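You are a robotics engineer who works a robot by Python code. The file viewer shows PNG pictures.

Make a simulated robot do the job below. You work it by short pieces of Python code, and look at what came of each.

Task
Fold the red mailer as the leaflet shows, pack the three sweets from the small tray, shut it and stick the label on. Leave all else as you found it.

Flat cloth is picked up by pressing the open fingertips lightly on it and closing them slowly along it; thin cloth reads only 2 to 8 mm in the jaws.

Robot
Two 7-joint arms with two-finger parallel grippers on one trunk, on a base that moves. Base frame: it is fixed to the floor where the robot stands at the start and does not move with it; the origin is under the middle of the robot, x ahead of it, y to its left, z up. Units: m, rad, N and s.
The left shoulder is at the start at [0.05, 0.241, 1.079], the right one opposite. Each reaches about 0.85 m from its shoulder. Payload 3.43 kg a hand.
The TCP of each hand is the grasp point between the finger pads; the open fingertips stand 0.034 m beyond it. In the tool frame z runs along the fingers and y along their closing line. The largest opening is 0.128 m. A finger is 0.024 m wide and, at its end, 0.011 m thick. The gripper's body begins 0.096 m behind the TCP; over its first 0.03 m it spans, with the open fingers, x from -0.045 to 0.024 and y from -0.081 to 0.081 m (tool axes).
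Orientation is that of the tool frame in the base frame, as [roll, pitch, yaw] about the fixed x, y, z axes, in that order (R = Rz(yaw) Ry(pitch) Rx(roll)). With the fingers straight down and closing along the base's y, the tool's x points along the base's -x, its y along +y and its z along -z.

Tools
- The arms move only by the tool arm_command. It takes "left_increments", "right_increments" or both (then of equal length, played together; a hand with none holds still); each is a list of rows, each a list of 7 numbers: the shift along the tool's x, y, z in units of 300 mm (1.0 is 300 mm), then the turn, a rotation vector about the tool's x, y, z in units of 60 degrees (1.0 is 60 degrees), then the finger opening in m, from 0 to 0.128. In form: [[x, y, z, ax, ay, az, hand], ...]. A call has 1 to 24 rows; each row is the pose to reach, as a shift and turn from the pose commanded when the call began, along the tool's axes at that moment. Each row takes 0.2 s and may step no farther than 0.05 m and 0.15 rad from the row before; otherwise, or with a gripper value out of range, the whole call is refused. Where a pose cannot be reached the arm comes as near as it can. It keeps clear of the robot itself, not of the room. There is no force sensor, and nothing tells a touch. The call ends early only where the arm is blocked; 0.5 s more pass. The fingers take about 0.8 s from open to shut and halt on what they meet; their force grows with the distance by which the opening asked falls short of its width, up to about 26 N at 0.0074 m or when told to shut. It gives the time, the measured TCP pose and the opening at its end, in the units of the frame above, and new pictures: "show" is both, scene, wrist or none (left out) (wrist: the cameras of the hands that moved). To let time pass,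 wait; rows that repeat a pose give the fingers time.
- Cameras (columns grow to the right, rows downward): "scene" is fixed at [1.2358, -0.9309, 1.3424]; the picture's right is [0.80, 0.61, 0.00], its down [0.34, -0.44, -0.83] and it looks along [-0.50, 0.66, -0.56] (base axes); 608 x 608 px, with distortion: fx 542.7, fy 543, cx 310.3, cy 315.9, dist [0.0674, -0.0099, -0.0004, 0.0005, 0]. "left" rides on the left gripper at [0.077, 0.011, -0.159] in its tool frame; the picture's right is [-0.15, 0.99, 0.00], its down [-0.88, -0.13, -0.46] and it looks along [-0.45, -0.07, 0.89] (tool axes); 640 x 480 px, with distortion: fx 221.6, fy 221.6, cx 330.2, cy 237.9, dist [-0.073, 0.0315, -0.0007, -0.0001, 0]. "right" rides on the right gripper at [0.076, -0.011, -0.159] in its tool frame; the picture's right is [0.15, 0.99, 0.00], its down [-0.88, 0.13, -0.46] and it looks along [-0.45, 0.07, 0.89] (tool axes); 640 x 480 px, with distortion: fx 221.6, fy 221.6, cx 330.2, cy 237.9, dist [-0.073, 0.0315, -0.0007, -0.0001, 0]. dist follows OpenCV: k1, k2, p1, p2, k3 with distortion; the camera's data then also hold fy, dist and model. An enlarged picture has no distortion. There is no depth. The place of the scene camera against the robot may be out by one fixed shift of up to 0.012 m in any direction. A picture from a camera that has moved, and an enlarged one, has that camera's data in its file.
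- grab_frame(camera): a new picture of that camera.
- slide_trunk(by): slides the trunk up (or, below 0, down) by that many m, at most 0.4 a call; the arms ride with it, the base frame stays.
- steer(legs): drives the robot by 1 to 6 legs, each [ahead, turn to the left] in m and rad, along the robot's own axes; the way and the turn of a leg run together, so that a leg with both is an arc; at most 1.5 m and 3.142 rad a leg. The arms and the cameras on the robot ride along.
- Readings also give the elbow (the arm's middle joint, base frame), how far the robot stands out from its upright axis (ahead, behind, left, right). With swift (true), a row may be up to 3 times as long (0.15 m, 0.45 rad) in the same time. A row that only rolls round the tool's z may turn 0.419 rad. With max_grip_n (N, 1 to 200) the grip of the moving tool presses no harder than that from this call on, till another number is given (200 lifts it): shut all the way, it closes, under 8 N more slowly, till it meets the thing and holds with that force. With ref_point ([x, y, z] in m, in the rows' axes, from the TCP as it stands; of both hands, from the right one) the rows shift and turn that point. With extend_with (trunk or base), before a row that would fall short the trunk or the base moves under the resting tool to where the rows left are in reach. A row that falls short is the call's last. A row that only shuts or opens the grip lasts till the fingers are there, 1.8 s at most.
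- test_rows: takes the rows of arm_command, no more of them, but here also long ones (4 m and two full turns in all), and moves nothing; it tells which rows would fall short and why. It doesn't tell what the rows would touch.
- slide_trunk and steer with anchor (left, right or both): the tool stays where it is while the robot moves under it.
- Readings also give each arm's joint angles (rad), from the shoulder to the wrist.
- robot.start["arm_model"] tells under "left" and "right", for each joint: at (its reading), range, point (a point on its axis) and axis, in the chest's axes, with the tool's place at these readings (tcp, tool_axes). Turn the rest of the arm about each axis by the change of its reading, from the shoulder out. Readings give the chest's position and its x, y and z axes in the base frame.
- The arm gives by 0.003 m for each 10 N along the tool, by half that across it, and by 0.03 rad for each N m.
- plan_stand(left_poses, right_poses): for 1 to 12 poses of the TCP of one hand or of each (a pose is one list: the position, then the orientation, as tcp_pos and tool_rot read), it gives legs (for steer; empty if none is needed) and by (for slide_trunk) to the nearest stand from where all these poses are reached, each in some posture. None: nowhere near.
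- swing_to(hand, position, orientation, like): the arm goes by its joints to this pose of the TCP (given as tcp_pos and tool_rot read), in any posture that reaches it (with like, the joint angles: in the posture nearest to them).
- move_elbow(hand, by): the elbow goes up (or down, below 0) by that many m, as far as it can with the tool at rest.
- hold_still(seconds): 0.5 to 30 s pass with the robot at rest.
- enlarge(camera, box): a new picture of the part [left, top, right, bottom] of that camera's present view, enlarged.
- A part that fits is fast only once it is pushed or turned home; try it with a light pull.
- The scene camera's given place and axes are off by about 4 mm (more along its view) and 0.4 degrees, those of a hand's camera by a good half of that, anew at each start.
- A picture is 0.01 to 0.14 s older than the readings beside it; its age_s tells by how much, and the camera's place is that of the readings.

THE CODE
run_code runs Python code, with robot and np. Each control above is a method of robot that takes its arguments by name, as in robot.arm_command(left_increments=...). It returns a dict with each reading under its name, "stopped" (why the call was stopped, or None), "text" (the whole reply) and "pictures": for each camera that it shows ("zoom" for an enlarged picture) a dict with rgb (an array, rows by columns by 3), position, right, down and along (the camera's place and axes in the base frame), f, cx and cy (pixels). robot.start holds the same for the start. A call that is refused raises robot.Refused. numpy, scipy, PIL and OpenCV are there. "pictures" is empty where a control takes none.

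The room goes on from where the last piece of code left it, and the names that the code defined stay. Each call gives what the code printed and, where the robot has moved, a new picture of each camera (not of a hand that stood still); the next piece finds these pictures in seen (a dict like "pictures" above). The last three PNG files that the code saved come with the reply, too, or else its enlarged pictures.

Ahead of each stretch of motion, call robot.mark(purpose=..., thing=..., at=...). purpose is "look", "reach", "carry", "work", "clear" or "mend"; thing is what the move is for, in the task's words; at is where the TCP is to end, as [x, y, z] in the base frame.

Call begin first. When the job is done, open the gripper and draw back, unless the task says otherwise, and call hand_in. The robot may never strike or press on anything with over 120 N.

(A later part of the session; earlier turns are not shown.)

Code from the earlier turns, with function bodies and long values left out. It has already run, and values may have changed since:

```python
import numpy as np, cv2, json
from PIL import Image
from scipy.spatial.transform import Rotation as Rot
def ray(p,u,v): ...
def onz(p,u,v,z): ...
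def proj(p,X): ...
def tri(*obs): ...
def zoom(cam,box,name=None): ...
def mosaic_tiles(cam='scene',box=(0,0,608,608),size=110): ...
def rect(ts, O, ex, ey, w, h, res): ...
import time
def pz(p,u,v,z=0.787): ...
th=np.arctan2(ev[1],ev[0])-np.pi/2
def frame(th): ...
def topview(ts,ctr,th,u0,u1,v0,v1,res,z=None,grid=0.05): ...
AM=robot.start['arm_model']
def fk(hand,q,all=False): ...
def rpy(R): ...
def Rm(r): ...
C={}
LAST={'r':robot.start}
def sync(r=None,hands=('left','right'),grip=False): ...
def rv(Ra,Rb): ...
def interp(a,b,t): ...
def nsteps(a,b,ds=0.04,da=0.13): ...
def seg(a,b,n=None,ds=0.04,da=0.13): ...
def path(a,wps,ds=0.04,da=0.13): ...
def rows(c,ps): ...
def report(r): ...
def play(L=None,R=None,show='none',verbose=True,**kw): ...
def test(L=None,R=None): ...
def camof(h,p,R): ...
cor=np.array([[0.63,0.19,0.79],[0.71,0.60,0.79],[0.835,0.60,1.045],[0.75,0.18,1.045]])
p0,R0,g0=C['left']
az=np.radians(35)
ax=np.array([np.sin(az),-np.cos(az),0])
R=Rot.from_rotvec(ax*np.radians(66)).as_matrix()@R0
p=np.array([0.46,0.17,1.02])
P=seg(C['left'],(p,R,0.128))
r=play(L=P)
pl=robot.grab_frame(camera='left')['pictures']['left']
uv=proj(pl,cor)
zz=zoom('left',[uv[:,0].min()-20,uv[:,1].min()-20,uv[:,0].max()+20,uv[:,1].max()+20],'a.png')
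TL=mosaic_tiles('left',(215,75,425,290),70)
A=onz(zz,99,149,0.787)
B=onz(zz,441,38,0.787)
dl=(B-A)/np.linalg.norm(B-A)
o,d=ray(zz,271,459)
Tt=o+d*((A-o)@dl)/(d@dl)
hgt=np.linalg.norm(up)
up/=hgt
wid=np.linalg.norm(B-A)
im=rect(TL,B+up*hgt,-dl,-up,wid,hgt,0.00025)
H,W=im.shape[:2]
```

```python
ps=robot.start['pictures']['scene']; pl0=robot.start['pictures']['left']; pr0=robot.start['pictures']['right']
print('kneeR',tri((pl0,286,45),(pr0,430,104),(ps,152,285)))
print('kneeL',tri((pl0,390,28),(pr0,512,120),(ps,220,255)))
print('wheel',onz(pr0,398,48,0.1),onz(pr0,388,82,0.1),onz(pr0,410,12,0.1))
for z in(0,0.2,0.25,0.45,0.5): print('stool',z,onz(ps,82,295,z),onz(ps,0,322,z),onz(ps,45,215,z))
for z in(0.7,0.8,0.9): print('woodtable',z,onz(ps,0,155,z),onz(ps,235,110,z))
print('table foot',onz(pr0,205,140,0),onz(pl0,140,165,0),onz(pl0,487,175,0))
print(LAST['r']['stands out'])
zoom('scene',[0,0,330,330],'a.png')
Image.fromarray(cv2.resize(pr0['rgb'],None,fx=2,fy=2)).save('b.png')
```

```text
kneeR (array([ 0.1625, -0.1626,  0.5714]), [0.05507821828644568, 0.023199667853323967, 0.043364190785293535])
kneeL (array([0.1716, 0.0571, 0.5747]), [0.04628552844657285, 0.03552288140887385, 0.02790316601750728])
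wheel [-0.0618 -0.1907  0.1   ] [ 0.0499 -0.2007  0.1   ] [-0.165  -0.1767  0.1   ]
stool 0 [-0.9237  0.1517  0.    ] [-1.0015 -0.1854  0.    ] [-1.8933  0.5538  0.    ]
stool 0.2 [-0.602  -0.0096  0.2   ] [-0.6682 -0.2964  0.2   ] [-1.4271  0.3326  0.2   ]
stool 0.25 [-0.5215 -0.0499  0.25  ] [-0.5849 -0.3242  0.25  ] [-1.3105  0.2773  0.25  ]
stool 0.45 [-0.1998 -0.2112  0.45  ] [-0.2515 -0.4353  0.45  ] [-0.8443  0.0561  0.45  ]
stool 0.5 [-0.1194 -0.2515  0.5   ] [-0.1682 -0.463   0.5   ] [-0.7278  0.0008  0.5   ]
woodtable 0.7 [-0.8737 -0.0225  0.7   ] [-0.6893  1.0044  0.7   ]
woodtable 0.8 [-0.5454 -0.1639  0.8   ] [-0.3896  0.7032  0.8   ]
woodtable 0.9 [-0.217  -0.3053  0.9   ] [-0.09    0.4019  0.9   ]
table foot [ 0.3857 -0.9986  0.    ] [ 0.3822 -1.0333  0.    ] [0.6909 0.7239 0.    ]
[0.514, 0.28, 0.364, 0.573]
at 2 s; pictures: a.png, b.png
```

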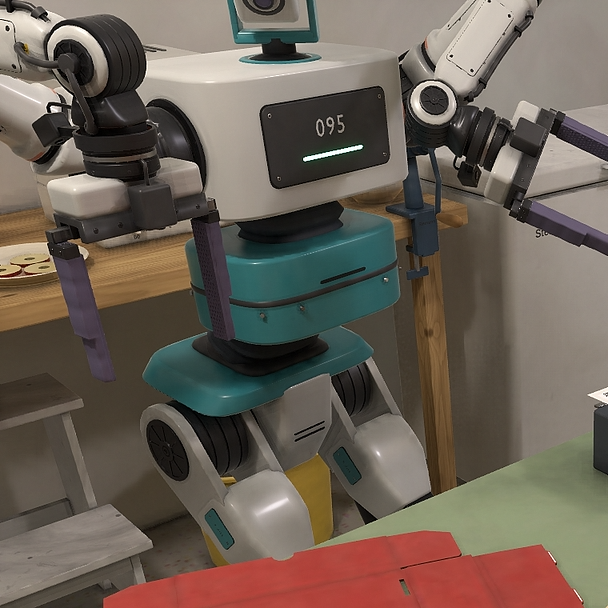

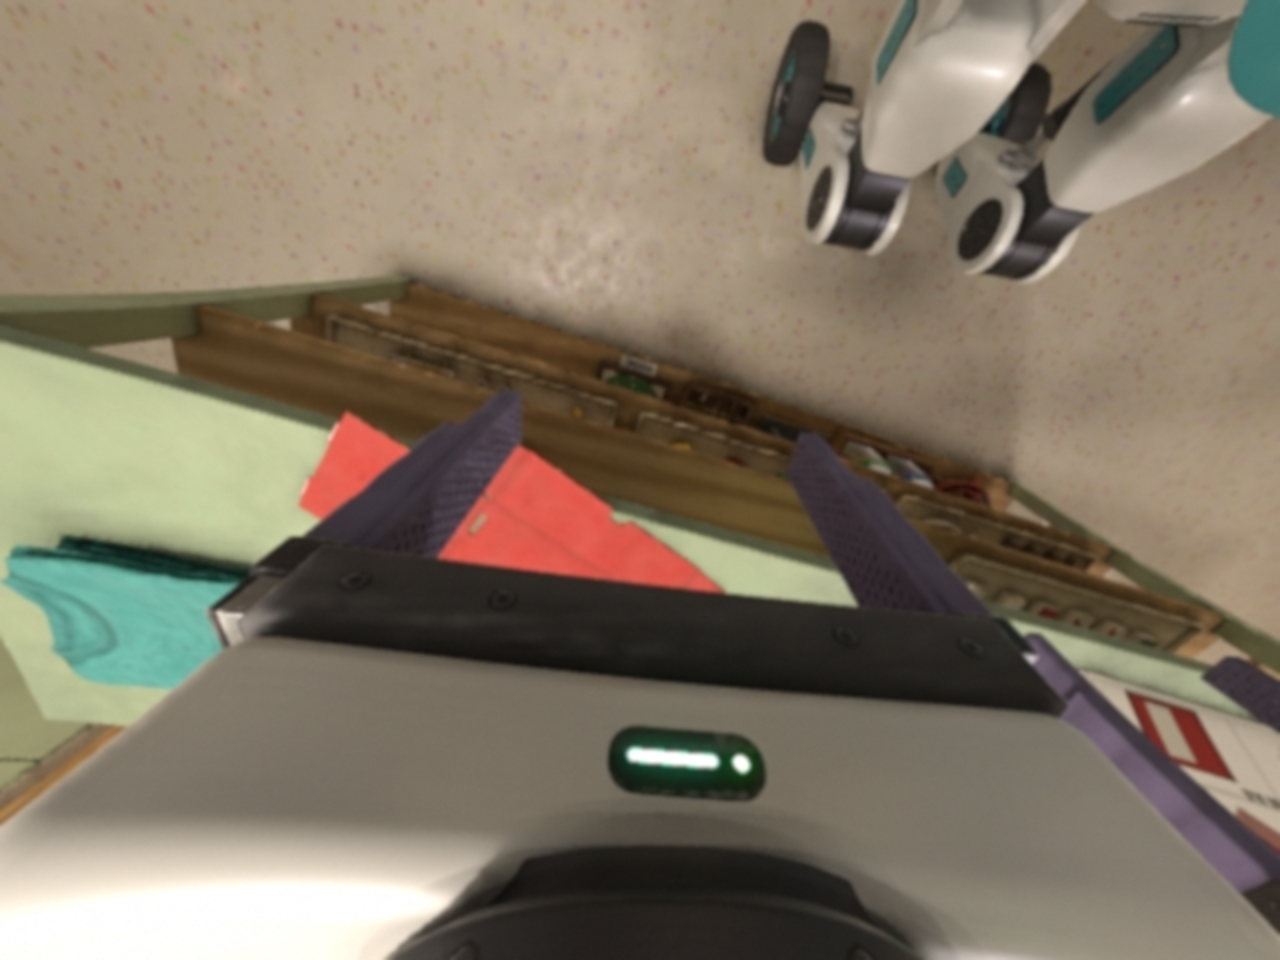

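```python
print('kneeR',tri((pl0,290,62),(pr0,428,124)),tri((pl0,286,48),(pr0,432,106)))
print('kneeL',tri((pl0,392,48),(pr0,508,139)))
from scipy.optimize import least_squares
def ik(hand,p,R,q0,stand,trunk=0.0,reg=0.002):
    x,y,hd=stand; Rz=Rot.from_euler('z',hd).as_matrix()
    pc=Rz.T@(p-np.array([x,y,1.0792+trunk])); Rc=Rz.T@R
    rg=np.array(AM[hand]['range']); q0=np.clip(np.array(q0,float),rg[:,0]+0.051,rg[:,1]-0.051)
    def f(q):
        P,Rt=fk(hand,q); return np.r_[(P-pc),0.2*rv(Rt,Rc),reg*(q-q0)]
    s=least_squares(f,q0,bounds=(rg[:,0]+0.05,rg[:,1]-0.05),max_nfev=60)
    return s.x,np.linalg.norm(s.fun[:6])
TZ=0.784
MB={'o':np.array([0.591,-0.4866,TZ]),'th':th}
def MR(): return Rot.from_euler('z',MB['th']).as_matrix()
def M(u,v,w): return MB['o']+MR()@np.array([u,v,w])/1000
def Minv(X): return MR().T@(np.array(X)-MB['o'])*1000
def TR(z,x):
    z=np.array(z,float);z/=np.linalg.norm(z);x=np.array(x,float);x=x-z*(x@z);x/=np.linalg.norm(x)
    return MR()@np.stack([x,np.cross(z,x),z],1)
def tip(u,v,w,R,g,back=0.034):
    return (M(u,v,w)-R[:,2]*back,R,g)
def rotabout(pose,pt,axis,ang):
    Q=Rot.from_rotvec(np.array(axis)/np.linalg.norm(axis)*np.radians(ang)).as_matrix()
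    return (pt+Q@(pose[0]-pt),Q@pose[1],pose[2])
def chain(hand,P,q0,stand,trunk=0,pr=True,every=1):
    q=np.array(q0);worst=0;mm=9;rg=np.array(AM[hand]['range']);jump=0
    for i,p in enumerate(P):
        qn,e=ik(hand,p[0],p[1],q,stand,trunk); jump=max(jump,np.abs(qn-q).max());q=qn;worst=max(worst,e)
        m=np.minimum(q-rg[:,0],rg[:,1]-q).min();mm=min(mm,m)
        if pr and (i%every==0 or i==len(P)-1): print(i,np.round(q,2),'e=%.4f'%e,'elbow',np.round(fk(hand,q,True)[2][3],2))
    return q,worst,mm,jump
def stand_for(dist,hd=None,lat=0):
    hd=MB['th'] if hd is None else hd
    e,l=frame(hd); s=MB['o']-e*dist+l*lat; return (s[0],s[1],hd)
def carry_pose(pose,st0,st1):
    Q=Rot.from_euler('z',st1[2]-st0[2]).as_matrix()
    return (np.array([st1[0],st1[1],0])+Q@(pose[0]-np.array([st0[0],st0[1],0])),Q@pose[1],pose[2])
st=stand_for(0.5); print(st)
psi=np.radians(45)
for sg in(1,-1):
    Rp=TR([np.cos(psi),np.sin(psi),0],[-sg*np.sin(psi),sg*np.cos(psi),0])
    g0=tip(-118,-72,1.5,Rp,0.04); pre=tip(-160,-114,1.5,Rp,0.04)
    s0=carry_pose(C['right'],(0,0,0),st)
    P=path(s0,[pre,g0],0.06,0.25)+[rotabout(g0,M(-70.5,0,1.5),MR()[:,1],a) for a in range(15,121,15)]
    print(sg,chain('right',P,LAST['r']['right_joint angles'],st,0.0,every=2))
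```

```text
kneeR (array([ 0.1956, -0.1294,  0.4468]), [0.0005132499732880222, 0.0005132499732879871]) (array([ 0.1561, -0.1323,  0.438 ]), [0.00798657559905041, 0.007986575599050354])
kneeL (array([0.1965, 0.1351, 0.4285]), [0.0038394880673479903, 0.003839488067348089])
(np.float64(0.16548577697813782), np.float64(-0.2240402048940071), np.float64(-0.5528556313468989))
0 [ 0.34  2.07 -0.23  2.19  2.2  -1.25  0.49] e=0.0000 elbow [ 0.02 -0.52  0.14]
2 [ 0.6   2.06 -0.82  2.4   2.32 -0.65  0.37] e=0.0000 elbow [-0.01 -0.52  0.12]
4 [ 1.33  1.85 -2.03  2.46  2.74 -0.19 -0.37] e=0.0002 elbow [-0.02 -0.54  0.01]
6 [ 1.74  1.81 -2.52  2.46  2.81 -0.14 -0.37] e=0.1029 elbow [-0.01 -0.55 -0.03]
8 [ 1.24  1.1  -2.32  2.33  1.9   0.81  0.77] e=0.0000 elbow [ 0.19 -0.51 -0.06]
10 [ 1.89  1.1  -2.52  2.44  2.81  0.38  0.73] e=0.0001 elbow [ 0.2  -0.51  0.03]
12 [ 2.15  0.89 -2.52  2.15  2.41 -0.26  1.86] e=0.0001 elbow [ 0.23 -0.47  0.1 ]
14 [ 1.92  0.72 -2.29  1.64  2.8  -0.89  1.87] e=0.0000 elbow [ 0.28 -0.43  0.07]
15 [ 1.72  0.62 -2.12  1.32  2.81 -1.21  2.  ] e=0.0000 elbow [ 0.31 -0.41  0.03]
1 (array([ 1.7196,  0.6172, -2.1229,  1.3187,  2.8123, -1.2082,  2.0036]), np.float64(0.10288480198063216), np.float64(0.050000000000000266), np.float64(1.2025071948967911))
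0 [ 0.29  2.12 -0.08  2.3   1.99 -1.29  0.45] e=0.0000 elbow [ 0.02 -0.51  0.16]
2 [ 0.28  2.04 -0.1   2.46  1.73 -1.11  0.35] e=0.0411 elbow [ 0.03 -0.52  0.14]
4 [ 0.4   2.07 -0.62  2.46  1.61 -0.47 -0.26] e=0.0968 elbow [ 0.01 -0.52  0.13]
6 [ 1.25  1.59 -2.52  2.46  1.72  0.95 -1.9 ] e=0.0687 elbow [ 0.05 -0.55 -0.02]
8 [ 1.16  1.33 -2.52  2.46  1.72  1.11 -2.29] e=0.0071 elbow [ 0.12 -0.54 -0.05]
10 [ 1.13  1.11 -2.51  2.19  1.44  1.13 -2.31] e=0.0000 elbow [ 0.18 -0.51 -0.08]
12 [ 1.31  1.07 -2.41  2.33  1.9   0.85 -2.35] e=0.0000 elbow [ 0.2  -0.51 -0.06]
14 [ 1.89  1.1  -2.52  2.44  2.81  0.38 -2.42] e=0.0001 elbow [ 0.2  -0.51  0.03]
16 [ 2.15  0.89 -2.52  2.15  2.41 -0.26 -1.28] e=0.0001 elbow [ 0.23 -0.47  0.1 ]
18 [ 1.92  0.72 -2.29  1.64  2.8  -0.89 -1.27] e=0.0000 elbow [ 0.28 -0.43  0.07]
19 [ 1.72  0.62 -2.12  1.32  2.81 -1.21 -1.14] e=0.0000 elbow [ 0.31 -0.41  0.03]
-1 (array([ 1.7197,  0.6173, -2.123 ,  1.3189,  2.8123, -1.2081, -1.1379]), np.float64(0.0968437713438941), np.float64(0.050000000000000266), np.float64(1.8347770573938904))
at 2 s; pictures: none, as the robot has not moved
```

```python
qR=LAST['r']['right_joint angles']; qL=LAST['r']['left_joint angles']
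for dist in(0.5,0.56):
  for trunk in(0.06,0.12):
    for psid in(35,50):
        st=stand_for(dist); psi=np.radians(psid); sg=1
        Rp=TR([np.cos(psi),np.sin(psi),0],[-sg*np.sin(psi),sg*np.cos(psi),0])
        g0=tip(-118,-72,1.5,Rp,0.04); pre=(g0[0]-Rp[:,2]*0.045,Rp,0.04)
        s0=carry_pose(C['right'],(0,0,0),st); s0=(s0[0]+[0,0,trunk],s0[1],s0[2])
        P=path(s0,[pre,g0],0.06,0.25)+[rotabout(g0,M(-70.5,0,1.5),MR()[:,1],a) for a in range(15,121,15)]
        q,w,mm,j=chain('right',P,qR,st,trunk,pr=False)
        print(dist,trunk,psid,np.round(q,2),round(w,4),round(mm,2),round(j,2))
```

```text
0.5 0.06 35 [ 1.55  0.52 -1.96  1.19  2.54 -1.29  2.1 ] 0.0323 0.05 1.81
0.5 0.06 50 [ 1.53  0.63 -2.06  1.25  2.81 -1.15  1.88] 0.0647 0.05 1.43
0.5 0.12 35 [ 1.32  0.49 -1.74  1.07  2.32 -1.33  2.09] 0.0142 0.05 1.79
0.5 0.12 50 [ 1.39  0.57 -2.05  1.11  2.81 -1.15  1.78] 0.0001 0.05 1.33
0.56 0.06 35 [ 1.56  0.26 -2.18  0.7   2.8  -1.48  1.9 ] 0.0243 0.05 1.16
0.56 0.06 50 [ 1.44  0.44 -1.97  0.83  2.81 -1.37  1.85] 0.0002 0.05 1.02
0.56 0.12 35 [ 1.39  0.18 -2.14  0.49  2.76 -1.51  1.81] 0.0095 0.05 0.9
0.56 0.12 50 [ 1.3   0.34 -1.96  0.6   2.81 -1.42  1.74] 0.0001 0.05 0.62
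at 2 s; pictures: none, as the robot has not moved
```

```python
def ikm(hand,p,R,q0,stand,trunk=0.0,wm=0.01,reg=0.004):
    x,y,hd=stand; Rz=Rot.from_euler('z',hd).as_matrix()
    pc=Rz.T@(p-np.array([x,y,1.0792+trunk])); Rc=Rz.T@R
    rg=np.array(AM[hand]['range']); q0=np.clip(np.array(q0,float),rg[:,0]+0.021,rg[:,1]-0.021)
    def f(q):
        P,Rt=fk(hand,q); m=np.minimum(q-rg[:,0],rg[:,1]-q)
        return np.r_[(P-pc),0.2*rv(Rt,Rc),reg*(q-q0),wm*np.maximum(0,0.45-m)]
    s=least_squares(f,q0,bounds=(rg[:,0]+0.02,rg[:,1]-0.02),max_nfev=50)
    return s.x,np.linalg.norm(s.fun[:6])
ik=ikm
rng=np.random.default_rng(0)
def multi(hand,pose,st,trunk,n=14):
    rg=np.array(AM[hand]['range']); out=[]
    for i in range(n):
        q,e=ikm(hand,pose[0],pose[1],rng.uniform(rg[:,0],rg[:,1]),st,trunk,reg=0.0003)
        if e<0.002 and all(np.abs(q-o).max()>0.5 for o in out): out.append(q)
    return out
for dist,trunk,psid in[(0.52,0.1,45),(0.52,0.1,55)]:
    st=stand_for(dist); psi=np.radians(psid); sg=1
    Rp=TR([np.cos(psi),np.sin(psi),0],[-sg*np.sin(psi),sg*np.cos(psi),0])
    g0=tip(-118,-72,1.5,Rp,0.04); pre=(g0[0]-Rp[:,2]*0.045,Rp,0.04)
    for q0 in multi('right',pre,st,trunk):
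        P=[pre,g0]+[rotabout(g0,M(-70.5,0,1.5),MR()[:,1],a) for a in range(10,121,10)]
        q,w,mm,j=chain('right',P,q0,st,trunk,pr=False)
        print(psid,np.round(q0,2),np.round(fk('right',q0,True)[2][3],2),'->',np.round(q,2),round(w,4),round(mm,2),round(j,2))
```

```text
45 [ 0.73  0.93 -2.12  1.77  1.35  1.1   1.01] [ 0.18 -0.48 -0.16] -> [ 1.29  0.54 -1.71  1.02  2.46 -1.31  1.99] 0.0006 0.12 0.33
45 [-0.53  0.43 -0.21  1.77 -0.64  0.63  2.38] [-0.08 -0.37 -0.25] -> [ 1.05  0.51 -1.2   1.02  2.06 -1.48  2.13] 0.0002 0.36 0.4
45 [ 0.05  0.97 -1.23  1.77 -2.26 -0.73 -1.91] [ 0.07 -0.49 -0.19] -> [ 1.47  0.48 -2.11  1.02 -0.33  1.23 -1.31] 0.0006 0.08 0.65
45 [ 0.61  0.96 -1.95  1.77 -1.87 -1.02 -2.11] [ 0.15 -0.48 -0.16] -> [ 1.47  0.48 -2.1   1.02 -0.33  1.23 -1.31] 0.0003 0.09 0.45
45 [-0.56  0.16  0.03  1.77  2.07 -0.85 -0.48] [-0.09 -0.29 -0.27] -> [ 0.87  0.41 -0.77  1.02  1.7  -1.67  2.19] 0.0002 0.34 0.55
45 [2.91 2.28 2.31 1.77 0.52 0.6  1.48] [ 0.02 -0.47 -0.21] -> [ 2.95  2.12  2.55  2.13  1.58 -0.31  2.28] 0.2248 0.02 0.35
55 [2.95 2.29 2.44 1.68 0.03 0.66 2.  ] [ 0.02 -0.47 -0.21] -> [ 2.95  2.12  2.55  2.06  2.09 -0.31  1.86] 0.2068 0.02 1.31
55 [-0.4   0.05  0.24  1.67  1.82 -1.21 -0.3 ] [-0.05 -0.26 -0.29] -> [ 0.74  0.41 -0.59  1.05  1.71 -1.65  2.14] 0.0001 0.36 0.34
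55 [ 0.81  0.96 -2.11  1.67  1.1   1.01  1.28] [ 0.18 -0.49 -0.14] -> [ 1.13  0.61 -1.52  1.05  2.46 -1.29  1.94] 0.0832 0.02 1.21
55 [-0.34  0.68 -0.41  1.67 -0.42  0.7   2.33] [-0.02 -0.43 -0.24] -> [ 1.13  0.61 -1.52  1.05  2.46 -1.29  1.94] 0.0832 0.02 1.21
55 [ 0.33  1.02 -1.46  1.67 -2.42 -0.79 -1.64] [ 0.11 -0.5  -0.17] -> [ 1.56  0.41 -2.55  1.03 -2.84 -1.21  1.45] 0.0092 0.02 0.51
at 2 s; pictures: none, as the robot has not moved
```

```python
def LT(alpha,yaw=0,s=1):
    # tool pointing inward from side s (+1 left), alpha deg below level, yaw>0: pointing forward too; camera toward robot
    a=np.radians(alpha);y=np.radians(yaw)
    z=np.array([np.sin(y)*np.cos(a),-s*np.cos(y)*np.cos(a),-np.sin(a)])
    x=np.array([-np.cos(y),-s*np.sin(y),0])
    return TR(z,x)
st=stand_for(0.51); trunk=0.1
s0=carry_pose(C['left'],(0,0,0),st); s0=(s0[0]+[0,0,trunk],s0[1],s0[2])
W=[tip(130,190,60,LT(30,20),0),tip(150,70,45,LT(30,20),0),tip(150,70,80,LT(25,10),0),tip(85,70,110,LT(20,0),0),tip(45,70,100,LT(20,-15),0),
   tip(90,150,35,LT(35,0),0),tip(-90,150,35,LT(35,0),0),tip(0,230,20,LT(38,0),0),tip(0,110,120,LT(45,0),0),tip(0,50,60,LT(90,0),0.1)]
q=qL; a=s0
for w in W:
    q,wr,mm,j=chain('left',seg(a,w,None,0.05,0.2),q,st,trunk,pr=False); a=w
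    print(np.round(Minv(w[0])),np.round(q,2),round(wr,4),round(mm,2),round(j,2))
```

```text
[120. 218.  77.] [ 0.81  0.54 -0.52  0.87 -1.39  1.25 -2.98] 0.003 0.02 0.77
[140.  98.  62.] [ 0.83  0.31 -0.53  0.84 -1.56  1.12 -2.9 ] 0.0004 0.04 0.09
[145. 100.  94.] [ 0.91  0.27 -0.43  0.74 -1.57  1.3  -2.98] 0.0178 0.02 0.18
[ 85. 102. 122.] [ 0.81  0.28 -0.27  0.92 -1.57  1.54 -2.98] 0.017 0.02 0.12
[ 53. 101. 112.] [ 0.82  0.28 -0.31  0.94 -1.57  1.7  -2.98] 0.0407 0.02 0.08
[ 90. 178.  55.] [ 0.84  0.46 -0.54  0.91 -1.57  1.45 -2.98] 0.0375 0.02 0.09
[-90. 178.  55.] [ 0.23  0.64 -0.2   1.65 -1.54  1.5  -2.88] 0.0145 0.02 0.21
[  0. 257.  41.] [ 0.55  0.65 -0.32  1.23 -1.57  1.57 -2.98] 0.022 0.02 0.16
[ -0. 134. 144.] [ 0.75  0.58 -0.51  1.51 -1.62  1.57 -2.59] 0.0021 0.02 0.14
[ 0. 50. 94.] [ 1.29  0.25 -1.36  1.34 -1.87  1.64 -2.09] 0.0001 0.37 0.24
at 2 s; pictures: none, as the robot has not moved
```

```python
st=stand_for(0.51); x0,y0,h0=LAST['r']['robot x, y, heading']
d=np.array(st[:2])-[x0,y0]; hd=np.arctan2(d[1],d[0]); legs=[[0,float(hd-h0)],[float(np.linalg.norm(d)),0],[0,float(st[2]-hd)]]; print(legs,st)
robot.mark(purpose='reach',thing='red mailer',at=M(-142,-96,1.5).tolist())
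r=robot.slide_trunk(by=0.1); print(r['text'])
r=robot.steer(legs=legs); print(r['text']); LAST['r']=r; sync(r)
```

```text
[[0, -0.9443001272919468], [0.26819566532593353, 0], [0, 0.39544449594504794]] (np.float64(0.1569754925177006), np.float64(-0.21878900899188725), np.float64(-0.5528556313468989))
t: 4.1
left_tcp_pos: [0.4609, 0.1688, 1.1196]
left_tool_rot: [2.23, 0.852, 2.702]
left_gripper_width: 0.1282
left_joint angles: [2.363, 0.218, -2.117, 2.225, -1.878, 1.754, -1.316]
left_elbow: [0.2721, 0.2924, 1.3892]
right_tcp_pos: [0.3201, -0.3947, 1.0846]
right_tool_rot: [3.141, 0.001, 3.14]
right_gripper_width: 0.1283
right_joint angles: [0.169, 2.157, -0.019, 2.084, 2.161, -1.436, 0.415]
right_elbow: [0.0383, -0.498, 1.3514]
trunk travel left (down, up): [-0.35, 0.051]
robot x, y, heading: [0.0006, -0.0009, -0.004]
stands out: [0.514, 0.28, 0.362, 0.572]
chest position: [0.0003, -0.0005, 1.1771]
chest axes: [[1.0, 0.0, -0.0001], [0.0, 1.0, 0.0], [0.0001, 0.0, 1.0]]
t: 10.0
left_tcp_pos: [0.6379, -0.3122, 1.1213]
left_tool_rot: [2.235, 0.847, 2.162]
left_gripper_width: 0.1282
left_joint angles: [2.365, 0.216, -2.112, 2.22, -1.871, 1.756, -1.321]
left_elbow: [0.5443, -0.1101, 1.3877]
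right_tcp_pos: [0.2278, -0.7208, 1.0853]
right_tool_rot: [-3.142, 0.001, 2.597]
right_gripper_width: 0.1283
right_joint angles: [0.171, 2.157, -0.017, 2.082, 2.161, -1.438, 0.414]
right_elbow: [-0.0646, -0.6654, 1.3512]
trunk travel left (down, up): [-0.349, 0.052]
robot x, y, heading: [0.1579, -0.2201, -0.544]
stands out: [0.514, 0.28, 0.362, 0.573]
chest position: [0.158, -0.218, 1.178]
chest axes: [[0.8546, -0.5192, 0.0], [0.5192, 0.8546, 0.0002], [-0.0001, -0.0002, 1.0]]
at 10 s; pictures: scene, right, left
```

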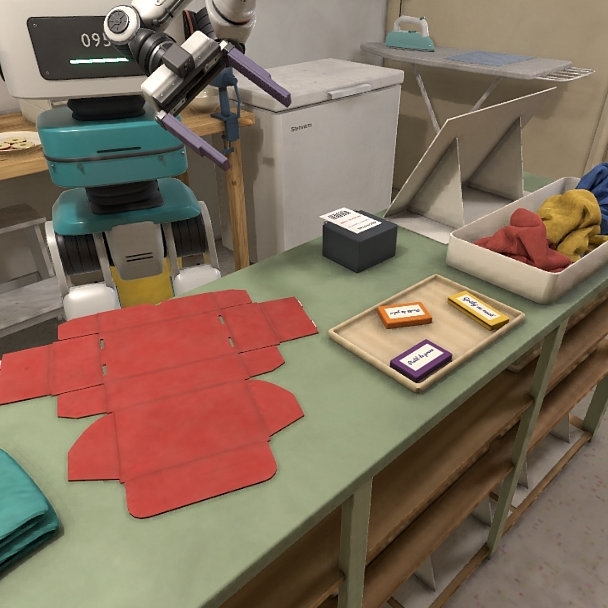

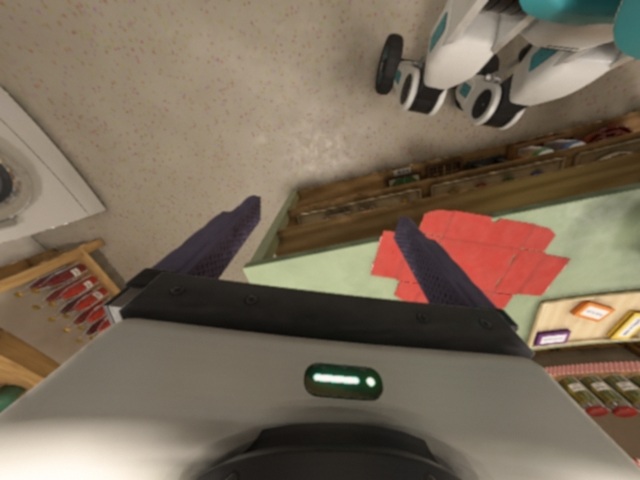

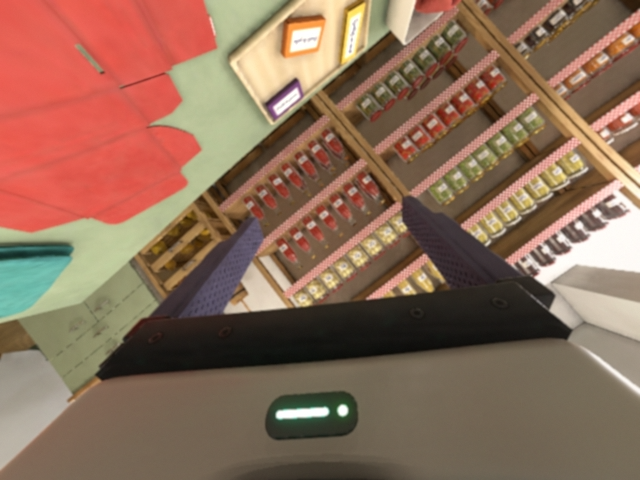

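```python
ST=tuple(r['robot x, y, heading']); 
def outline():
    half=[(-138.5,0),(-138.5,105.5),(-136.5,105.5),(-134,145),(-121,170),(-73,170),(-72,105.5),(-70.5,109),(-70.5,178.5),(-66.5,178.5),(-63.5,252),(63.5,252),(66.5,178.5),(70.5,178.5),(70.5,109),(72,105.5),(73,170),(121,170),(134,145),(136.5,105.5),(138.5,105.5),(138.5,98),(147,118),(170,141),(198,157.5),(246,157.5),(268,98),(273.5,98),(273.5,93),(320,93),(336.5,72),(336.5,0)]
    return half+[(u,-v) for u,v in half[::-1]]
def over(p,polys,name=None,col=(0,255,255),scale=1):
    im=np.ascontiguousarray(p['rgb']).copy()
    if scale!=1: im=cv2.resize(im,None,fx=scale,fy=scale)
    for poly in polys:
        poly=np.array(poly); 
        if len(poly)>1: poly=np.concatenate([np.linspace(poly[i],poly[i+1],6) for i in range(len(poly)-1)])
        uv=(proj(p,poly)+0.5)*scale-0.5
        if len(poly)==1: cv2.circle(im,tuple(int(round(x)) for x in uv[0]),3,col,1)
        else: cv2.polylines(im,[np.round(uv*16).astype(np.int32)],False,col,1,cv2.LINE_AA,4)
    if name: Image.fromarray(im).save(name)
    return im
OL=[M(u,v,3) for u,v in outline()]
zl=zoom('left',[0,0,300,240]); zr=zoom('right',[360,180,580,330])
over(zl,[OL],'a.png',scale=1.5); over(zr,[OL],'b.png',scale=1.5)
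psi=np.radians(45)
Rp=TR([np.cos(psi),np.sin(psi),0],[-np.sin(psi),np.cos(psi),0])
g0=tip(-118,-72,1.5,Rp,0.04); pre=(g0[0]-Rp[:,2]*0.06,Rp,0.04)
P=path(C['right'],[pre,g0]); print(len(P)); test(R=P)
P2=[pre,g0]+[rotabout(g0,M(-70.5,0,1.5),MR()[:,1],a) for a in range(10,121,10)]
_=test(R=seg(C['right'],pre,9)+P2)
```

```text
16
right hand would fall short: row 10, 11, 12, 13, 14, 15, 16 (row 10: joint 3, 5 at its end (1 is at the shoulder); short by 0.009 m and 0.035 rad; another posture of the arm reaches the last pose; with extend_with the robot looks for a place from which the rows are in reach)
right hand would fall short: row 7, 8, 9, 10, 11, 12, 13, 14, 15, 16, 17 (row 7: joint 3, 5 at its end (1 is at the shoulder); short by 0.035 m and 0.14 rad; another posture of the arm reaches the last pose; with extend_with the robot looks for a place from which the rows are in reach)
at 10 s; pictures: scene, a.png, b.png
```

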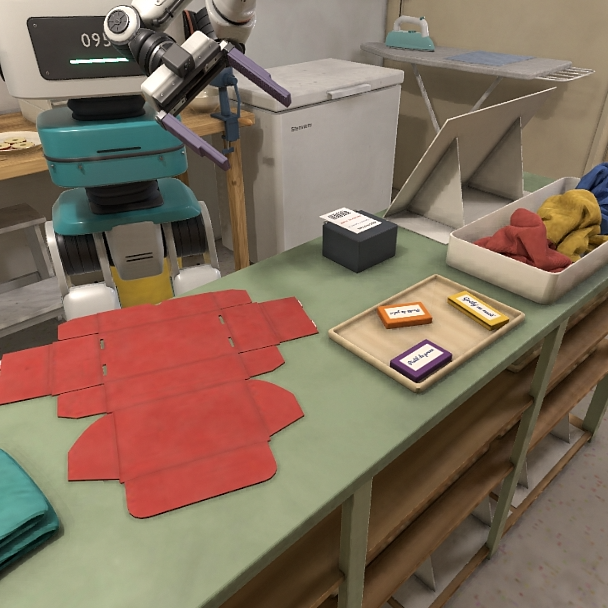

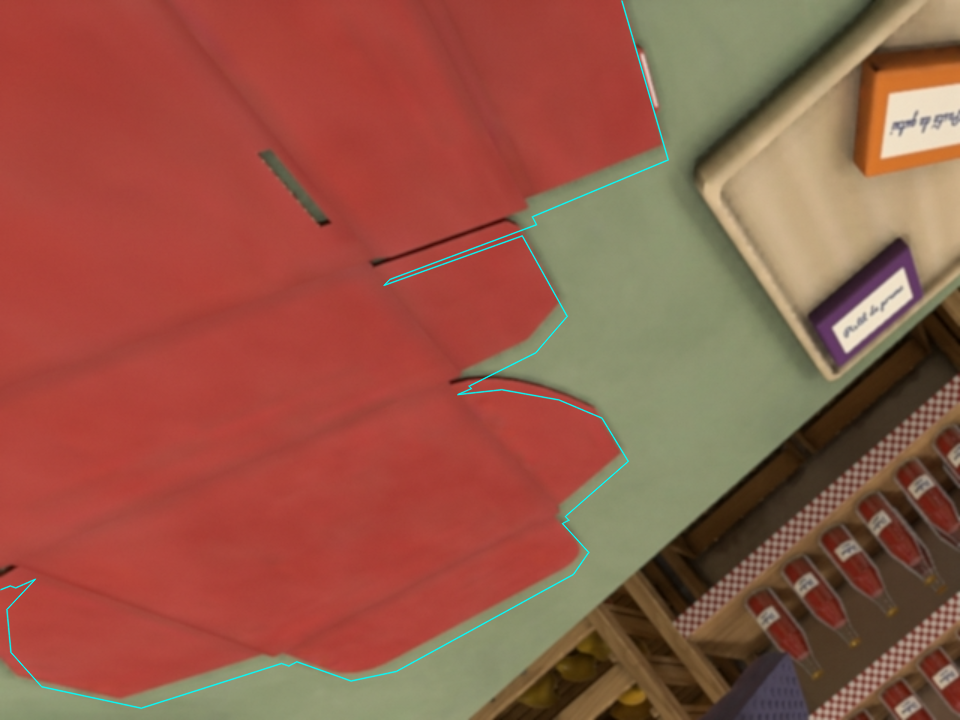

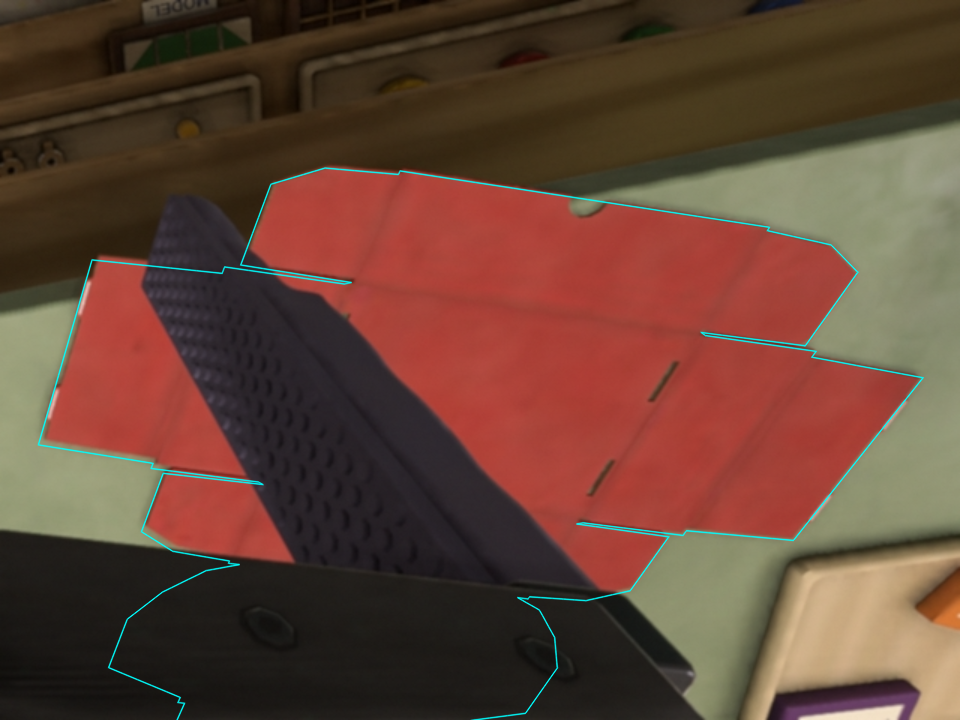

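```python
def chest(r=None):
    r=r or LAST['r']; return np.array(r['chest position']),np.array(r['chest axes'])
def cur():
    r=LAST['r']; c,A=chest(r); return (c[0],c[1],r['robot x, y, heading'][2]),c[2]-1.0792
def fkw(hand,q):
    st,tr=cur(); Rz=Rot.from_euler('z',st[2]).as_matrix(); o=np.array([st[0],st[1],1.0792+tr])
    P,Rt,pts,_=fk(hand,q,True); return o+Rz@P,Rz@Rt,o+pts@Rz.T
NT=np.array([np.cos(np.radians(-10)),np.sin(np.radians(-10)),0]); DT=NT@M(-131,0,0)
print(DT)
st,tr=cur(); qR=np.array(LAST['r']['right_joint angles'])
for like in([0.73,0.93,-2.12,1.77,1.35,1.1,1.01],[0.3,1.0,-1.6,1.77,1.1,0.9,1.2]):
    q,e=ikm('right',pre[0],pre[1],like,st,tr); print(np.round(q,2),e)
    for t in np.linspace(0,1,9):
        P_,R_,pts=fkw('right',qR+(q-qR)*t); tp=P_+R_[:,2]*0.034
        print('  tip',np.round(Minv(tp)),'to edge %.3f'%(DT-NT@tp),'elbow',np.round(Minv(pts[3])),'wrist',np.round(Minv(pts[5])))
    P2=[pre,g0]+[rotabout(g0,M(-70.5,0,1.5),MR()[:,1],a) for a in range(10,121,10)]
    chain('right',P2,q,st,tr,every=2)
```

```text
0.544782188503958
[ 0.68  0.98 -2.12  1.79  1.3   1.13  1.  ] 5.838200158315626e-06
  tip [-185. -390.  268.] to edge 0.194 elbow [-465. -498.  566.] wrist [-185. -390.  538.]
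  tip [-127. -398.  206.] to edge 0.143 elbow [-466. -523.  522.] wrist [-181. -444.  467.]
  tip [ -81. -399.  144.] to edge 0.101 elbow [-462. -539.  475.] wrist [-183. -474.  383.]
  tip [ -51. -386.   83.] to edge 0.068 elbow [-452. -548.  427.] wrist [-192. -477.  294.]
  tip [ -37. -353.   29.] to edge 0.043 elbow [-438. -549.  381.] wrist [-209. -457.  209.]
  tip [ -41. -300.  -10.] to edge 0.027 elbow [-419. -543.  338.] wrist [-234. -421.  135.]
  tip [ -63. -235.  -28.] to edge 0.023 elbow [-397. -529.  300.] wrist [-268. -377.   75.]
  tip [-103. -168.  -23.] to edge 0.036 elbow [-372. -510.  268.] wrist [-308. -335.   31.]
  tip [-160. -114.    1.] to edge 0.070 elbow [-345. -486.  242.] wrist [-351. -305.    2.]
0 [ 0.68  0.98 -2.12  1.79  1.3   1.13  1.  ] e=0.0000 elbow [ 0.16 -0.49 -0.15]
2 [ 0.79  0.95 -2.05  1.92  1.55  0.88  0.96] e=0.0001 elbow [ 0.18 -0.48 -0.14]
4 [ 1.    1.07 -2.05  2.14  1.99  0.55  0.91] e=0.0001 elbow [ 0.18 -0.5  -0.1 ]
6 [ 1.45  1.04 -2.28  2.19  2.57  0.31  0.88] e=0.0006 elbow [ 0.22 -0.5  -0.03]
8 [ 1.8   0.87 -2.48  2.05  2.47 -0.02  1.51] e=0.0005 elbow [ 0.26 -0.47  0.03]
10 [ 1.62  0.85 -2.15  1.77  2.41 -0.55  1.83] e=0.0001 elbow [ 0.27 -0.46  0.  ]
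12 [ 1.41  0.71 -1.86  1.37  2.47 -1.03  1.95] e=0.0001 elbow [ 0.29 -0.43 -0.05]
13 [ 1.3   0.59 -1.73  1.11  2.47 -1.27  2.01] e=0.0001 elbow [ 0.31 -0.4  -0.07]
[ 0.28  1.04 -1.6   1.79  1.07  0.92  1.1 ] 1.616084288866015e-05
  tip [-185. -390.  268.] to edge 0.194 elbow [-465. -498.  566.] wrist [-185. -390.  538.]
  tip [-125. -401.  209.] to edge 0.143 elbow [-460. -521.  526.] wrist [-176. -436.  472.]
  tip [ -79. -406.  150.] to edge 0.102 elbow [-454. -537.  482.] wrist [-175. -464.  396.]
  tip [ -49. -399.   91.] to edge 0.071 elbow [-447. -547.  437.] wrist [-183. -474.  313.]
  tip [ -35. -372.   38.] to edge 0.049 elbow [-440. -550.  392.] wrist [-200. -464.  232.]
  tip [ -39. -325.   -3.] to edge 0.035 elbow [-432. -545.  347.] wrist [-226. -438.  156.]
  tip [ -60. -260.  -25.] to edge 0.030 elbow [-424. -535.  304.] wrist [-260. -400.   91.]
  tip [-101. -185.  -24.] to edge 0.041 elbow [-416. -518.  264.] wrist [-303. -353.   39.]
  tip [-160. -114.    1.] to edge 0.070 elbow [-407. -496.  227.] wrist [-351. -305.    2.]
0 [ 0.28  1.04 -1.6   1.79  1.07  0.92  1.1 ] e=0.0000 elbow [ 0.1  -0.5  -0.17]
2 [ 0.36  1.   -1.51  1.92  1.35  0.63  1.01] e=0.0001 elbow [ 0.12 -0.49 -0.17]
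4 [ 0.58  1.12 -1.57  2.14  2.06  0.37  0.71] e=0.0003 elbow [ 0.13 -0.51 -0.13]
6 [ 1.41  1.06 -2.24  2.19  2.62  0.3   0.8 ] e=0.0006 elbow [ 0.21 -0.5  -0.04]
8 [ 1.8   0.87 -2.48  2.05  2.48 -0.02  1.5 ] e=0.0005 elbow [ 0.26 -0.47  0.03]
10 [ 1.62  0.85 -2.15  1.77  2.41 -0.55  1.83] e=0.0001 elbow [ 0.27 -0.46  0.  ]
12 [ 1.41  0.71 -1.86  1.37  2.47 -1.03  1.95] e=0.0001 elbow [ 0.29 -0.43 -0.05]
13 [ 1.3   0.59 -1.73  1.11  2.47 -1.27  2.01] e=0.0001 elbow [ 0.31 -0.4  -0.07]
at 10 s; pictures: none, as the robot has not moved
```

```python
qT,_=ikm('right',pre[0],pre[1],[0.3,1.0,-1.6,1.77,1.1,0.9,1.2],st,tr)
def jpath(hand,q0,q1,start,end,n,bump=np.zeros(3)):
    P0,R0_,_=fkw(hand,q0);P1,R1_,_=fkw(hand,q1);out=[]
    for i in range(1,n+1):
        t=i/n;P_,R_,_=fkw(hand,q0+(q1-q0)*t)
        P_=P_+(1-t)*(start[0]-P0)+t*(end[0]-P1)+bump*np.sin(np.pi*t)
        R_=R_@Rot.from_rotvec((1-t)*rv(R0_,start[1])+t*rv(R1_,end[1])).as_matrix()
        out.append((P_,R_,start[2]+(end[2]-start[2])*min(1,t*1.5)))
    return out
def maxstep(c,P):
    a=[c]+P; return round(max(np.linalg.norm(a[i+1][0]-a[i][0]) for i in range(len(P))),4),round(max(np.linalg.norm(rv(a[i+1][1],a[i][1])) for i in range(len(P))),3)
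for b in([-0.07,0,0.05],[-0.05,0,0.08],[-0.09,-0.02,0.03]):
    P=jpath('right',qR,qT,C['right'],pre,18,MR()@np.array(b)); print(b,maxstep(C['right'],P))
    print([(tuple(np.round(Minv(p[0]+p[1][:,2]*0.034)).astype(int).tolist())) for p in P[7::2]])
    test(R=P+seg(pre,g0,2))
```

```text
[-0.07, 0, 0.05] (np.float64(0.0342), np.float64(0.134))
[(-109, -387, 110), (-104, -354, 67), (-105, -305, 31), (-113, -244, 5), (-131, -177, -6), (-160, -114, 2)]
every row is in reach
[-0.05, 0, 0.08] (np.float64(0.0364), np.float64(0.134))
[(-89, -387, 139), (-85, -354, 97), (-88, -305, 57), (-100, -244, 24), (-124, -177, 5), (-160, -114, 2)]
every row is in reach
[-0.09, -0.02, 0.03] (np.float64(0.036), np.float64(0.134))
[(-129, -406, 90), (-124, -374, 48), (-122, -322, 13), (-126, -257, -8), (-138, -184, -12), (-160, -114, 2)]
right hand would fall short: row 12, 13, 14, 15, 16, 17, 18, 19, 20 (row 12: joint 3, 5 at its end (1 is at the shoulder); short by 0.015 m and 0.035 rad; another posture of the arm reaches the last pose; with extend_with the robot looks for a place from which the rows are in reach)
at 10 s; pictures: scene
```

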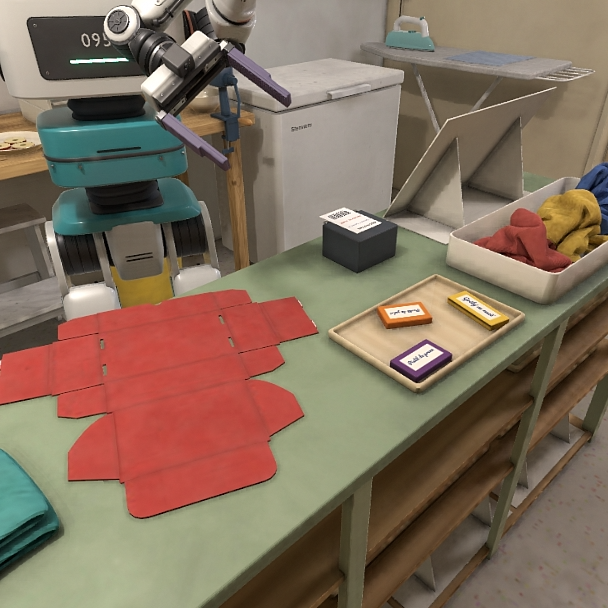

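```python
pre=(g0[0]-Rp[:,2]*0.07,Rp,0.04)
qT,_=ikm('right',pre[0],pre[1],[0.3,1.0,-1.6,1.77,1.1,0.9,1.2],st,tr)
P=jpath('right',qR,qT,C['right'],pre,18)
P=[(p[0]+MR()@np.array([-0.07,0.0,0.07])*np.sin(np.pi*((i+1)/18)**1.7),p[1],p[2]) for i,p in enumerate(P)]
print(maxstep(C['right'],P))
print([(tuple(np.round(Minv(p[0]+p[1][:,2]*0.034)).astype(int).tolist())) for p in P[5:]])
r=robot.test_rows(right_increments=rows(C['right'],P+seg(pre,g0,2))); print(r['text'])
F=[rotabout(g0,M(-70.5,0,1.5),MR()[:,1],a) for a in range(12,121,12)]
r=robot.test_rows(right_increments=rows(C['right'],P[1:8:2]+P[9:]+[g0]+F)); print(r['text'])
```

```text
(np.float64(0.035), np.float64(0.136))
[(-91, -405, 142), (-89, -400, 125), (-91, -390, 110), (-95, -376, 95), (-101, -358, 81), (-109, -336, 69), (-118, -310, 57), (-126, -281, 45), (-135, -249, 34), (-143, -216, 24), (-151, -183, 15), (-159, -151, 7), (-167, -121, 2)]
right hand would fall short: row 13, 14, 15, 16, 17, 18, 19, 20 (row 13: joint 3 at its end (1 is at the shoulder); short by 0.021 m and 0.07 rad; another posture of the arm reaches the last pose; with extend_with the robot looks for a place from which the rows are in reach)
right hand would fall short: row 8, 9, 10, 11, 12, 13, 14, 15, 16, 17, 18 (row 8: joint 3 at its end (1 is at the shoulder); short by 0.022 m and 0.07 rad; another posture of the arm reaches the last pose; with extend_with the robot looks for a place from which the rows are in reach)
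at 10 s; pictures: scene
```

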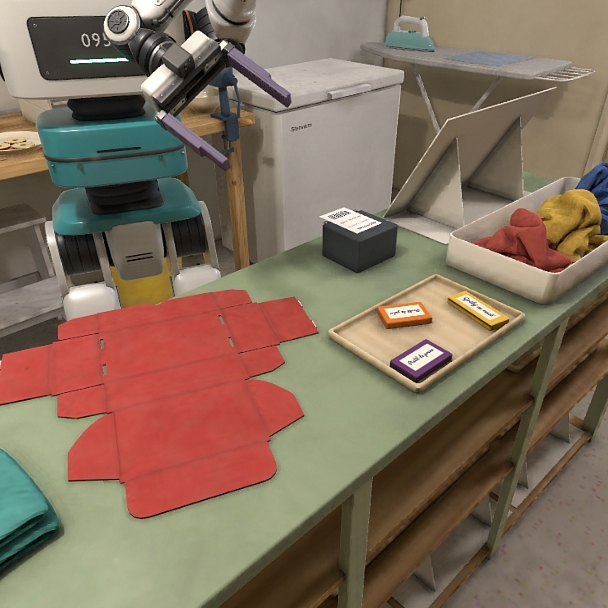

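```python
def tst(h,P):
    if len(P)>24: P=[P[int(round(i))] for i in np.linspace(0,len(P)-1,24)]
    try: return robot.test_rows(**{h+'_increments':rows(C[h],P)})['text']
    except robot.Refused as e: return 'REFUSED '+str(e)
def tips(P): return [(tuple(np.round(Minv(p[0]+p[1][:,2]*0.034)).astype(int).tolist())) for p in P]
t0=time.time()
for psid in(30,38,45,52):
    psi=np.radians(psid); Rp=TR([np.cos(psi),np.sin(psi),0],[-np.sin(psi),np.cos(psi),0])
    g0=tip(-118,-72,1.5,Rp,0.04); pre=(g0[0]-Rp[:,2]*0.06,Rp,0.04)
    F=[rotabout(g0,M(-70.5,0,1.5),MR()[:,1],a) for a in range(15,121,15)]
    qT,_=ikm('right',pre[0],pre[1],[0.0,1.0,-1.2,1.77,0.9,0.75,1.2],st,tr)
    for b in([-0.03,0.03,0.10],[-0.05,0.05,0.04],[-0.06,0,0.06]):
        P=jpath('right',qR,qT,C['right'],pre,15)
        P=[(p[0]+MR()@np.array(b)*np.sin(np.pi*((i+1)/15)**1.5),p[1],p[2]) for i,p in enumerate(P)]
        print(psid,b,tips(P[9:]),'\n    ',tst('right',P+[g0]+F)[:150])
print(time.time()-t0)
```

```text
30 [-0.03, 0.03, 0.1] [(-98, -224, 74), (-110, -196, 58), (-124, -168, 42), (-138, -143, 27), (-154, -121, 13), (-170, -102, 1)] 
     right hand would fall short: row 11, 12, 13, 14, 15, 16, 17, 18 (row 11: joint 7 at its end (1 is at the shoulder); short by 0.035 m and 0.122 rad; an
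30 [-0.05, 0.05, 0.04] [(-118, -204, 15), (-129, -177, 3), (-139, -153, -5), (-150, -132, -8), (-160, -114, -6), (-170, -102, 1)] 
     every row is in reach
30 [-0.06, 0, 0.06] [(-128, -253, 34), (-138, -223, 21), (-147, -192, 11), (-155, -160, 4), (-163, -130, 0), (-170, -102, 1)] 
     right hand would fall short: row 20, 21, 22, 23, 24 (row 20: joint 3, 5 at its end (1 is at the shoulder); short by 0.017 m and 0.209 rad; another pos
38 [-0.03, 0.03, 0.1] [(-86, -252, 80), (-98, -222, 63), (-112, -191, 46), (-127, -161, 28), (-145, -133, 13), (-165, -109, 1)] 
     right hand would fall short: row 11, 12, 13, 14, 15, 16, 17, 18, 19 (row 11: joint 3, 7 at its end (1 is at the shoulder); short by 0.018 m and 0.052 
38 [-0.05, 0.05, 0.04] [(-106, -233, 21), (-116, -204, 8), (-127, -176, -1), (-139, -150, -6), (-151, -127, -5), (-165, -109, 1)] 
     every row is in reach
38 [-0.06, 0, 0.06] [(-116, -282, 41), (-125, -250, 26), (-135, -215, 14), (-145, -178, 6), (-154, -143, 1), (-165, -109, 1)] 
     every row is in reach
45 [-0.03, 0.03, 0.1] [(-70, -280, 89), (-81, -247, 70), (-96, -213, 51), (-114, -178, 32), (-135, -145, 15), (-160, -114, 2)] 
     right hand would fall short: row 11, 12, 13, 14, 15, 16, 17, 18, 19 (row 11: joint 3, 7 at its end (1 is at the shoulder); short by 0.009 m and 0.035 
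45 [-0.05, 0.05, 0.04] [(-90, -261, 29), (-100, -229, 15), (-112, -197, 4), (-125, -167, -3), (-141, -139, -4), (-160, -114, 2)] 
     every row is in reach
45 [-0.06, 0, 0.06] [(-100, -310, 49), (-109, -275, 33), (-119, -236, 20), (-131, -195, 9), (-144, -154, 2), (-160, -114, 2)] 
     every row is in reach
52 [-0.03, 0.03, 0.1] [(-50, -309, 101), (-60, -272, 81), (-76, -233, 59), (-97, -193, 38), (-123, -155, 18), (-155, -119, 2)] 
     right hand would fall short: row 11, 12, 13, 14, 15, 16, 17, 18, 19, 21, 22, 23, 24 (row 11: joint 3, 7 at its end (1 is at the shoulder); short by 0.
52 [-0.05, 0.05, 0.04] [(-69, -289, 42), (-79, -254, 25), (-92, -218, 12), (-108, -182, 3), (-129, -149, -1), (-155, -119, 2)] 
     right hand would fall short: row 11, 12, 13, 14, 15, 16, 17, 18, 21, 22, 23, 24 (row 11: joint 7 at its end (1 is at the shoulder); short by 0.039 m a
52 [-0.06, 0, 0.06] [(-79, -338, 61), (-88, -300, 44), (-100, -257, 28), (-114, -211, 15), (-132, -164, 5), (-155, -119, 2)] 
     every row is in reach
4.682408332824707
at 10 s; pictures: scene
```

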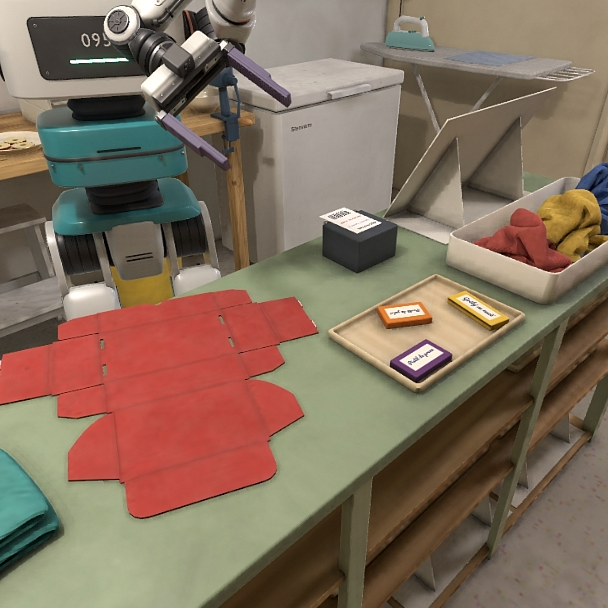

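```python
def LU(alpha,yaw=0,s=1,roll=0):
    # pointing inward from side s, camera up (roll 0) ... camera toward the robot (roll 90)
    a=np.radians(alpha);y=np.radians(yaw);ro=np.radians(roll)
    z=np.array([np.sin(y)*np.cos(a),-s*np.cos(y)*np.cos(a),-np.sin(a)])
    xu=np.array([np.sin(y)*np.sin(a),-s*np.cos(y)*np.sin(a),np.cos(a)])
    xr=np.array([-np.cos(y),-s*np.sin(y),0])
    return TR(z,xu*np.cos(ro)+xr*np.sin(ro))
psi=np.radians(40); Rp=TR([np.cos(psi),np.sin(psi),0],[-np.sin(psi),np.cos(psi),0])
g0=tip(-118,-72,1.5,Rp,0.04); pre=(g0[0]-Rp[:,2]*0.068,Rp,0.04)
F=[rotabout(g0,M(-70.5,0,1.5),MR()[:,1],a) for a in range(24,121,24)]
qT,_=ikm('right',pre[0],pre[1],[0.0,1.0,-1.2,1.77,0.9,0.75,1.2],st,tr)
P=jpath('right',qR,qT,C['right'],pre,18)
P=[(p[0]+MR()@np.array([-0.06,0,0.055])*np.sin(np.pi*((i+1)/18)**1.5),p[1],p[2]) for i,p in enumerate(P)]
print(maxstep(C['right'],P),tips(P[9:]),tst('right',P+[g0]+F))
Lr=tip(120,210,90,LU(25,15),0.0)
PL=seg(C['left'],Lr,18); print(maxstep(C['left'],PL),tst('left',PL+[tip(150,70,45,LU(20,15),0),tip(130,70,80,LU(20,10),0),tip(85,70,110,LU(15,0),0),tip(40,70,100,LU(15,-10),0),tip(90,150,35,LU(30,0),0),tip(-90,150,35,LU(30,0),0)]))
```

```text
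(np.float64(0.0343), np.float64(0.134)) [(-100, -338, 66), (-107, -317, 51), (-115, -293, 37), (-123, -266, 25), (-132, -237, 15), (-140, -206, 7), (-150, -175, 1), (-159, -144, 0), (-170, -116, 1)] every row is in reach
(np.float64(0.0162), np.float64(0.157)) every row is in reach
at 10 s; pictures: scene
```

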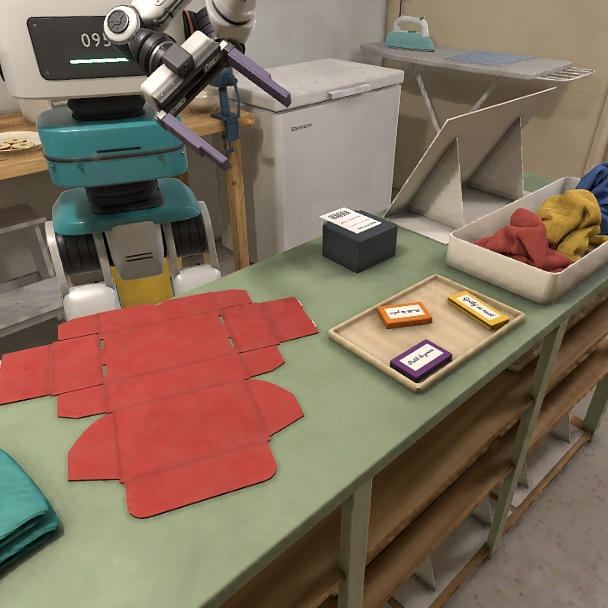

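```python
def boxpts(x0,x1,y0,y1,z0,z1,st=0.008):
    g=[np.linspace(a,b,max(2,int(np.ceil((b-a)/st))+1)) for a,b in((x0,x1),(y0,y1),(z0,z1))]
    G=np.stack(np.meshgrid(*g,indexing='ij'),-1); m=np.zeros(G.shape[:3],bool)
    m[0]=m[-1]=True;m[:,0]=m[:,-1]=True;m[:,:,0]=m[:,:,-1]=True
    return G[m]
BODY=np.concatenate([boxpts(-0.045,0.024,-0.081,0.081,-0.126,-0.096,0.012),boxpts(-0.047,0.04,-0.075,0.075,-0.16,-0.126,0.015),boxpts(-0.048,0.048,-0.048,0.048,-0.29,-0.16,0.02)])
CAM=boxpts(0.04,0.105,-0.035,0.035,-0.2,-0.14,0.015)
def fingerpts(g):
    a=np.concatenate([boxpts(-0.012,0.012,g/2,g/2+0.011,-0.02,0.034,0.006),boxpts(-0.012,0.012,g/2,g/2+0.02,-0.096,-0.02,0.008)])
    return np.concatenate([a,a*[1,-1,1]])
def parts(p): return {k:p[0]+v@p[1].T for k,v in(('finger',fingerpts(p[2])),('body',BODY),('cam',CAM))}
def tableclear(X): return np.maximum(X[:,2]-TZ,DT-X@NT).min()
PL=seg(C['left'],Lr,20)
P=jpath('right',qR,qT,C['right'],pre,20)
P=[(p[0]+MR()@np.array([-0.06,0,0.055])*np.sin(np.pi*((i+1)/20)**1.5),p[1],p[2]) for i,p in enumerate(P)]
for nm,PP in(('L',PL),('R',P+[g0]+F)):
    print(nm,[{k:round(tableclear(v)*1000) for k,v in parts(p).items()} for p in PP[9::2]])
print(tst('right',P+[g0]+F[1::2]+F[-1:]))
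```

```text
L [{'finger': 178, 'body': 296, 'cam': 343}, {'finger': 154, 'body': 261, 'cam': 329}, {'finger': 132, 'body': 219, 'cam': 304}, {'finger': 113, 'body': 178, 'cam': 274}, {'finger': 96, 'body': 140, 'cam': 239}, {'finger': 79, 'body': 104, 'cam': 200}]
R [{'finger': 96, 'body': 180, 'cam': 217}, {'finger': 78, 'body': 167, 'cam': 229}, {'finger': 75, 'body': 161, 'cam': 240}, {'finger': 74, 'body': 166, 'cam': 247}, {'finger': 73, 'body': 177, 'cam': 252}, {'finger': 75, 'body': 188, 'cam': 257}, {'finger': 15, 'body': 97, 'cam': 162}, {'finger': 30, 'body': 99, 'cam': 187}, {'finger': 20, 'body': 63, 'cam': 163}]
every row is in reach
at 10 s; pictures: scene
```

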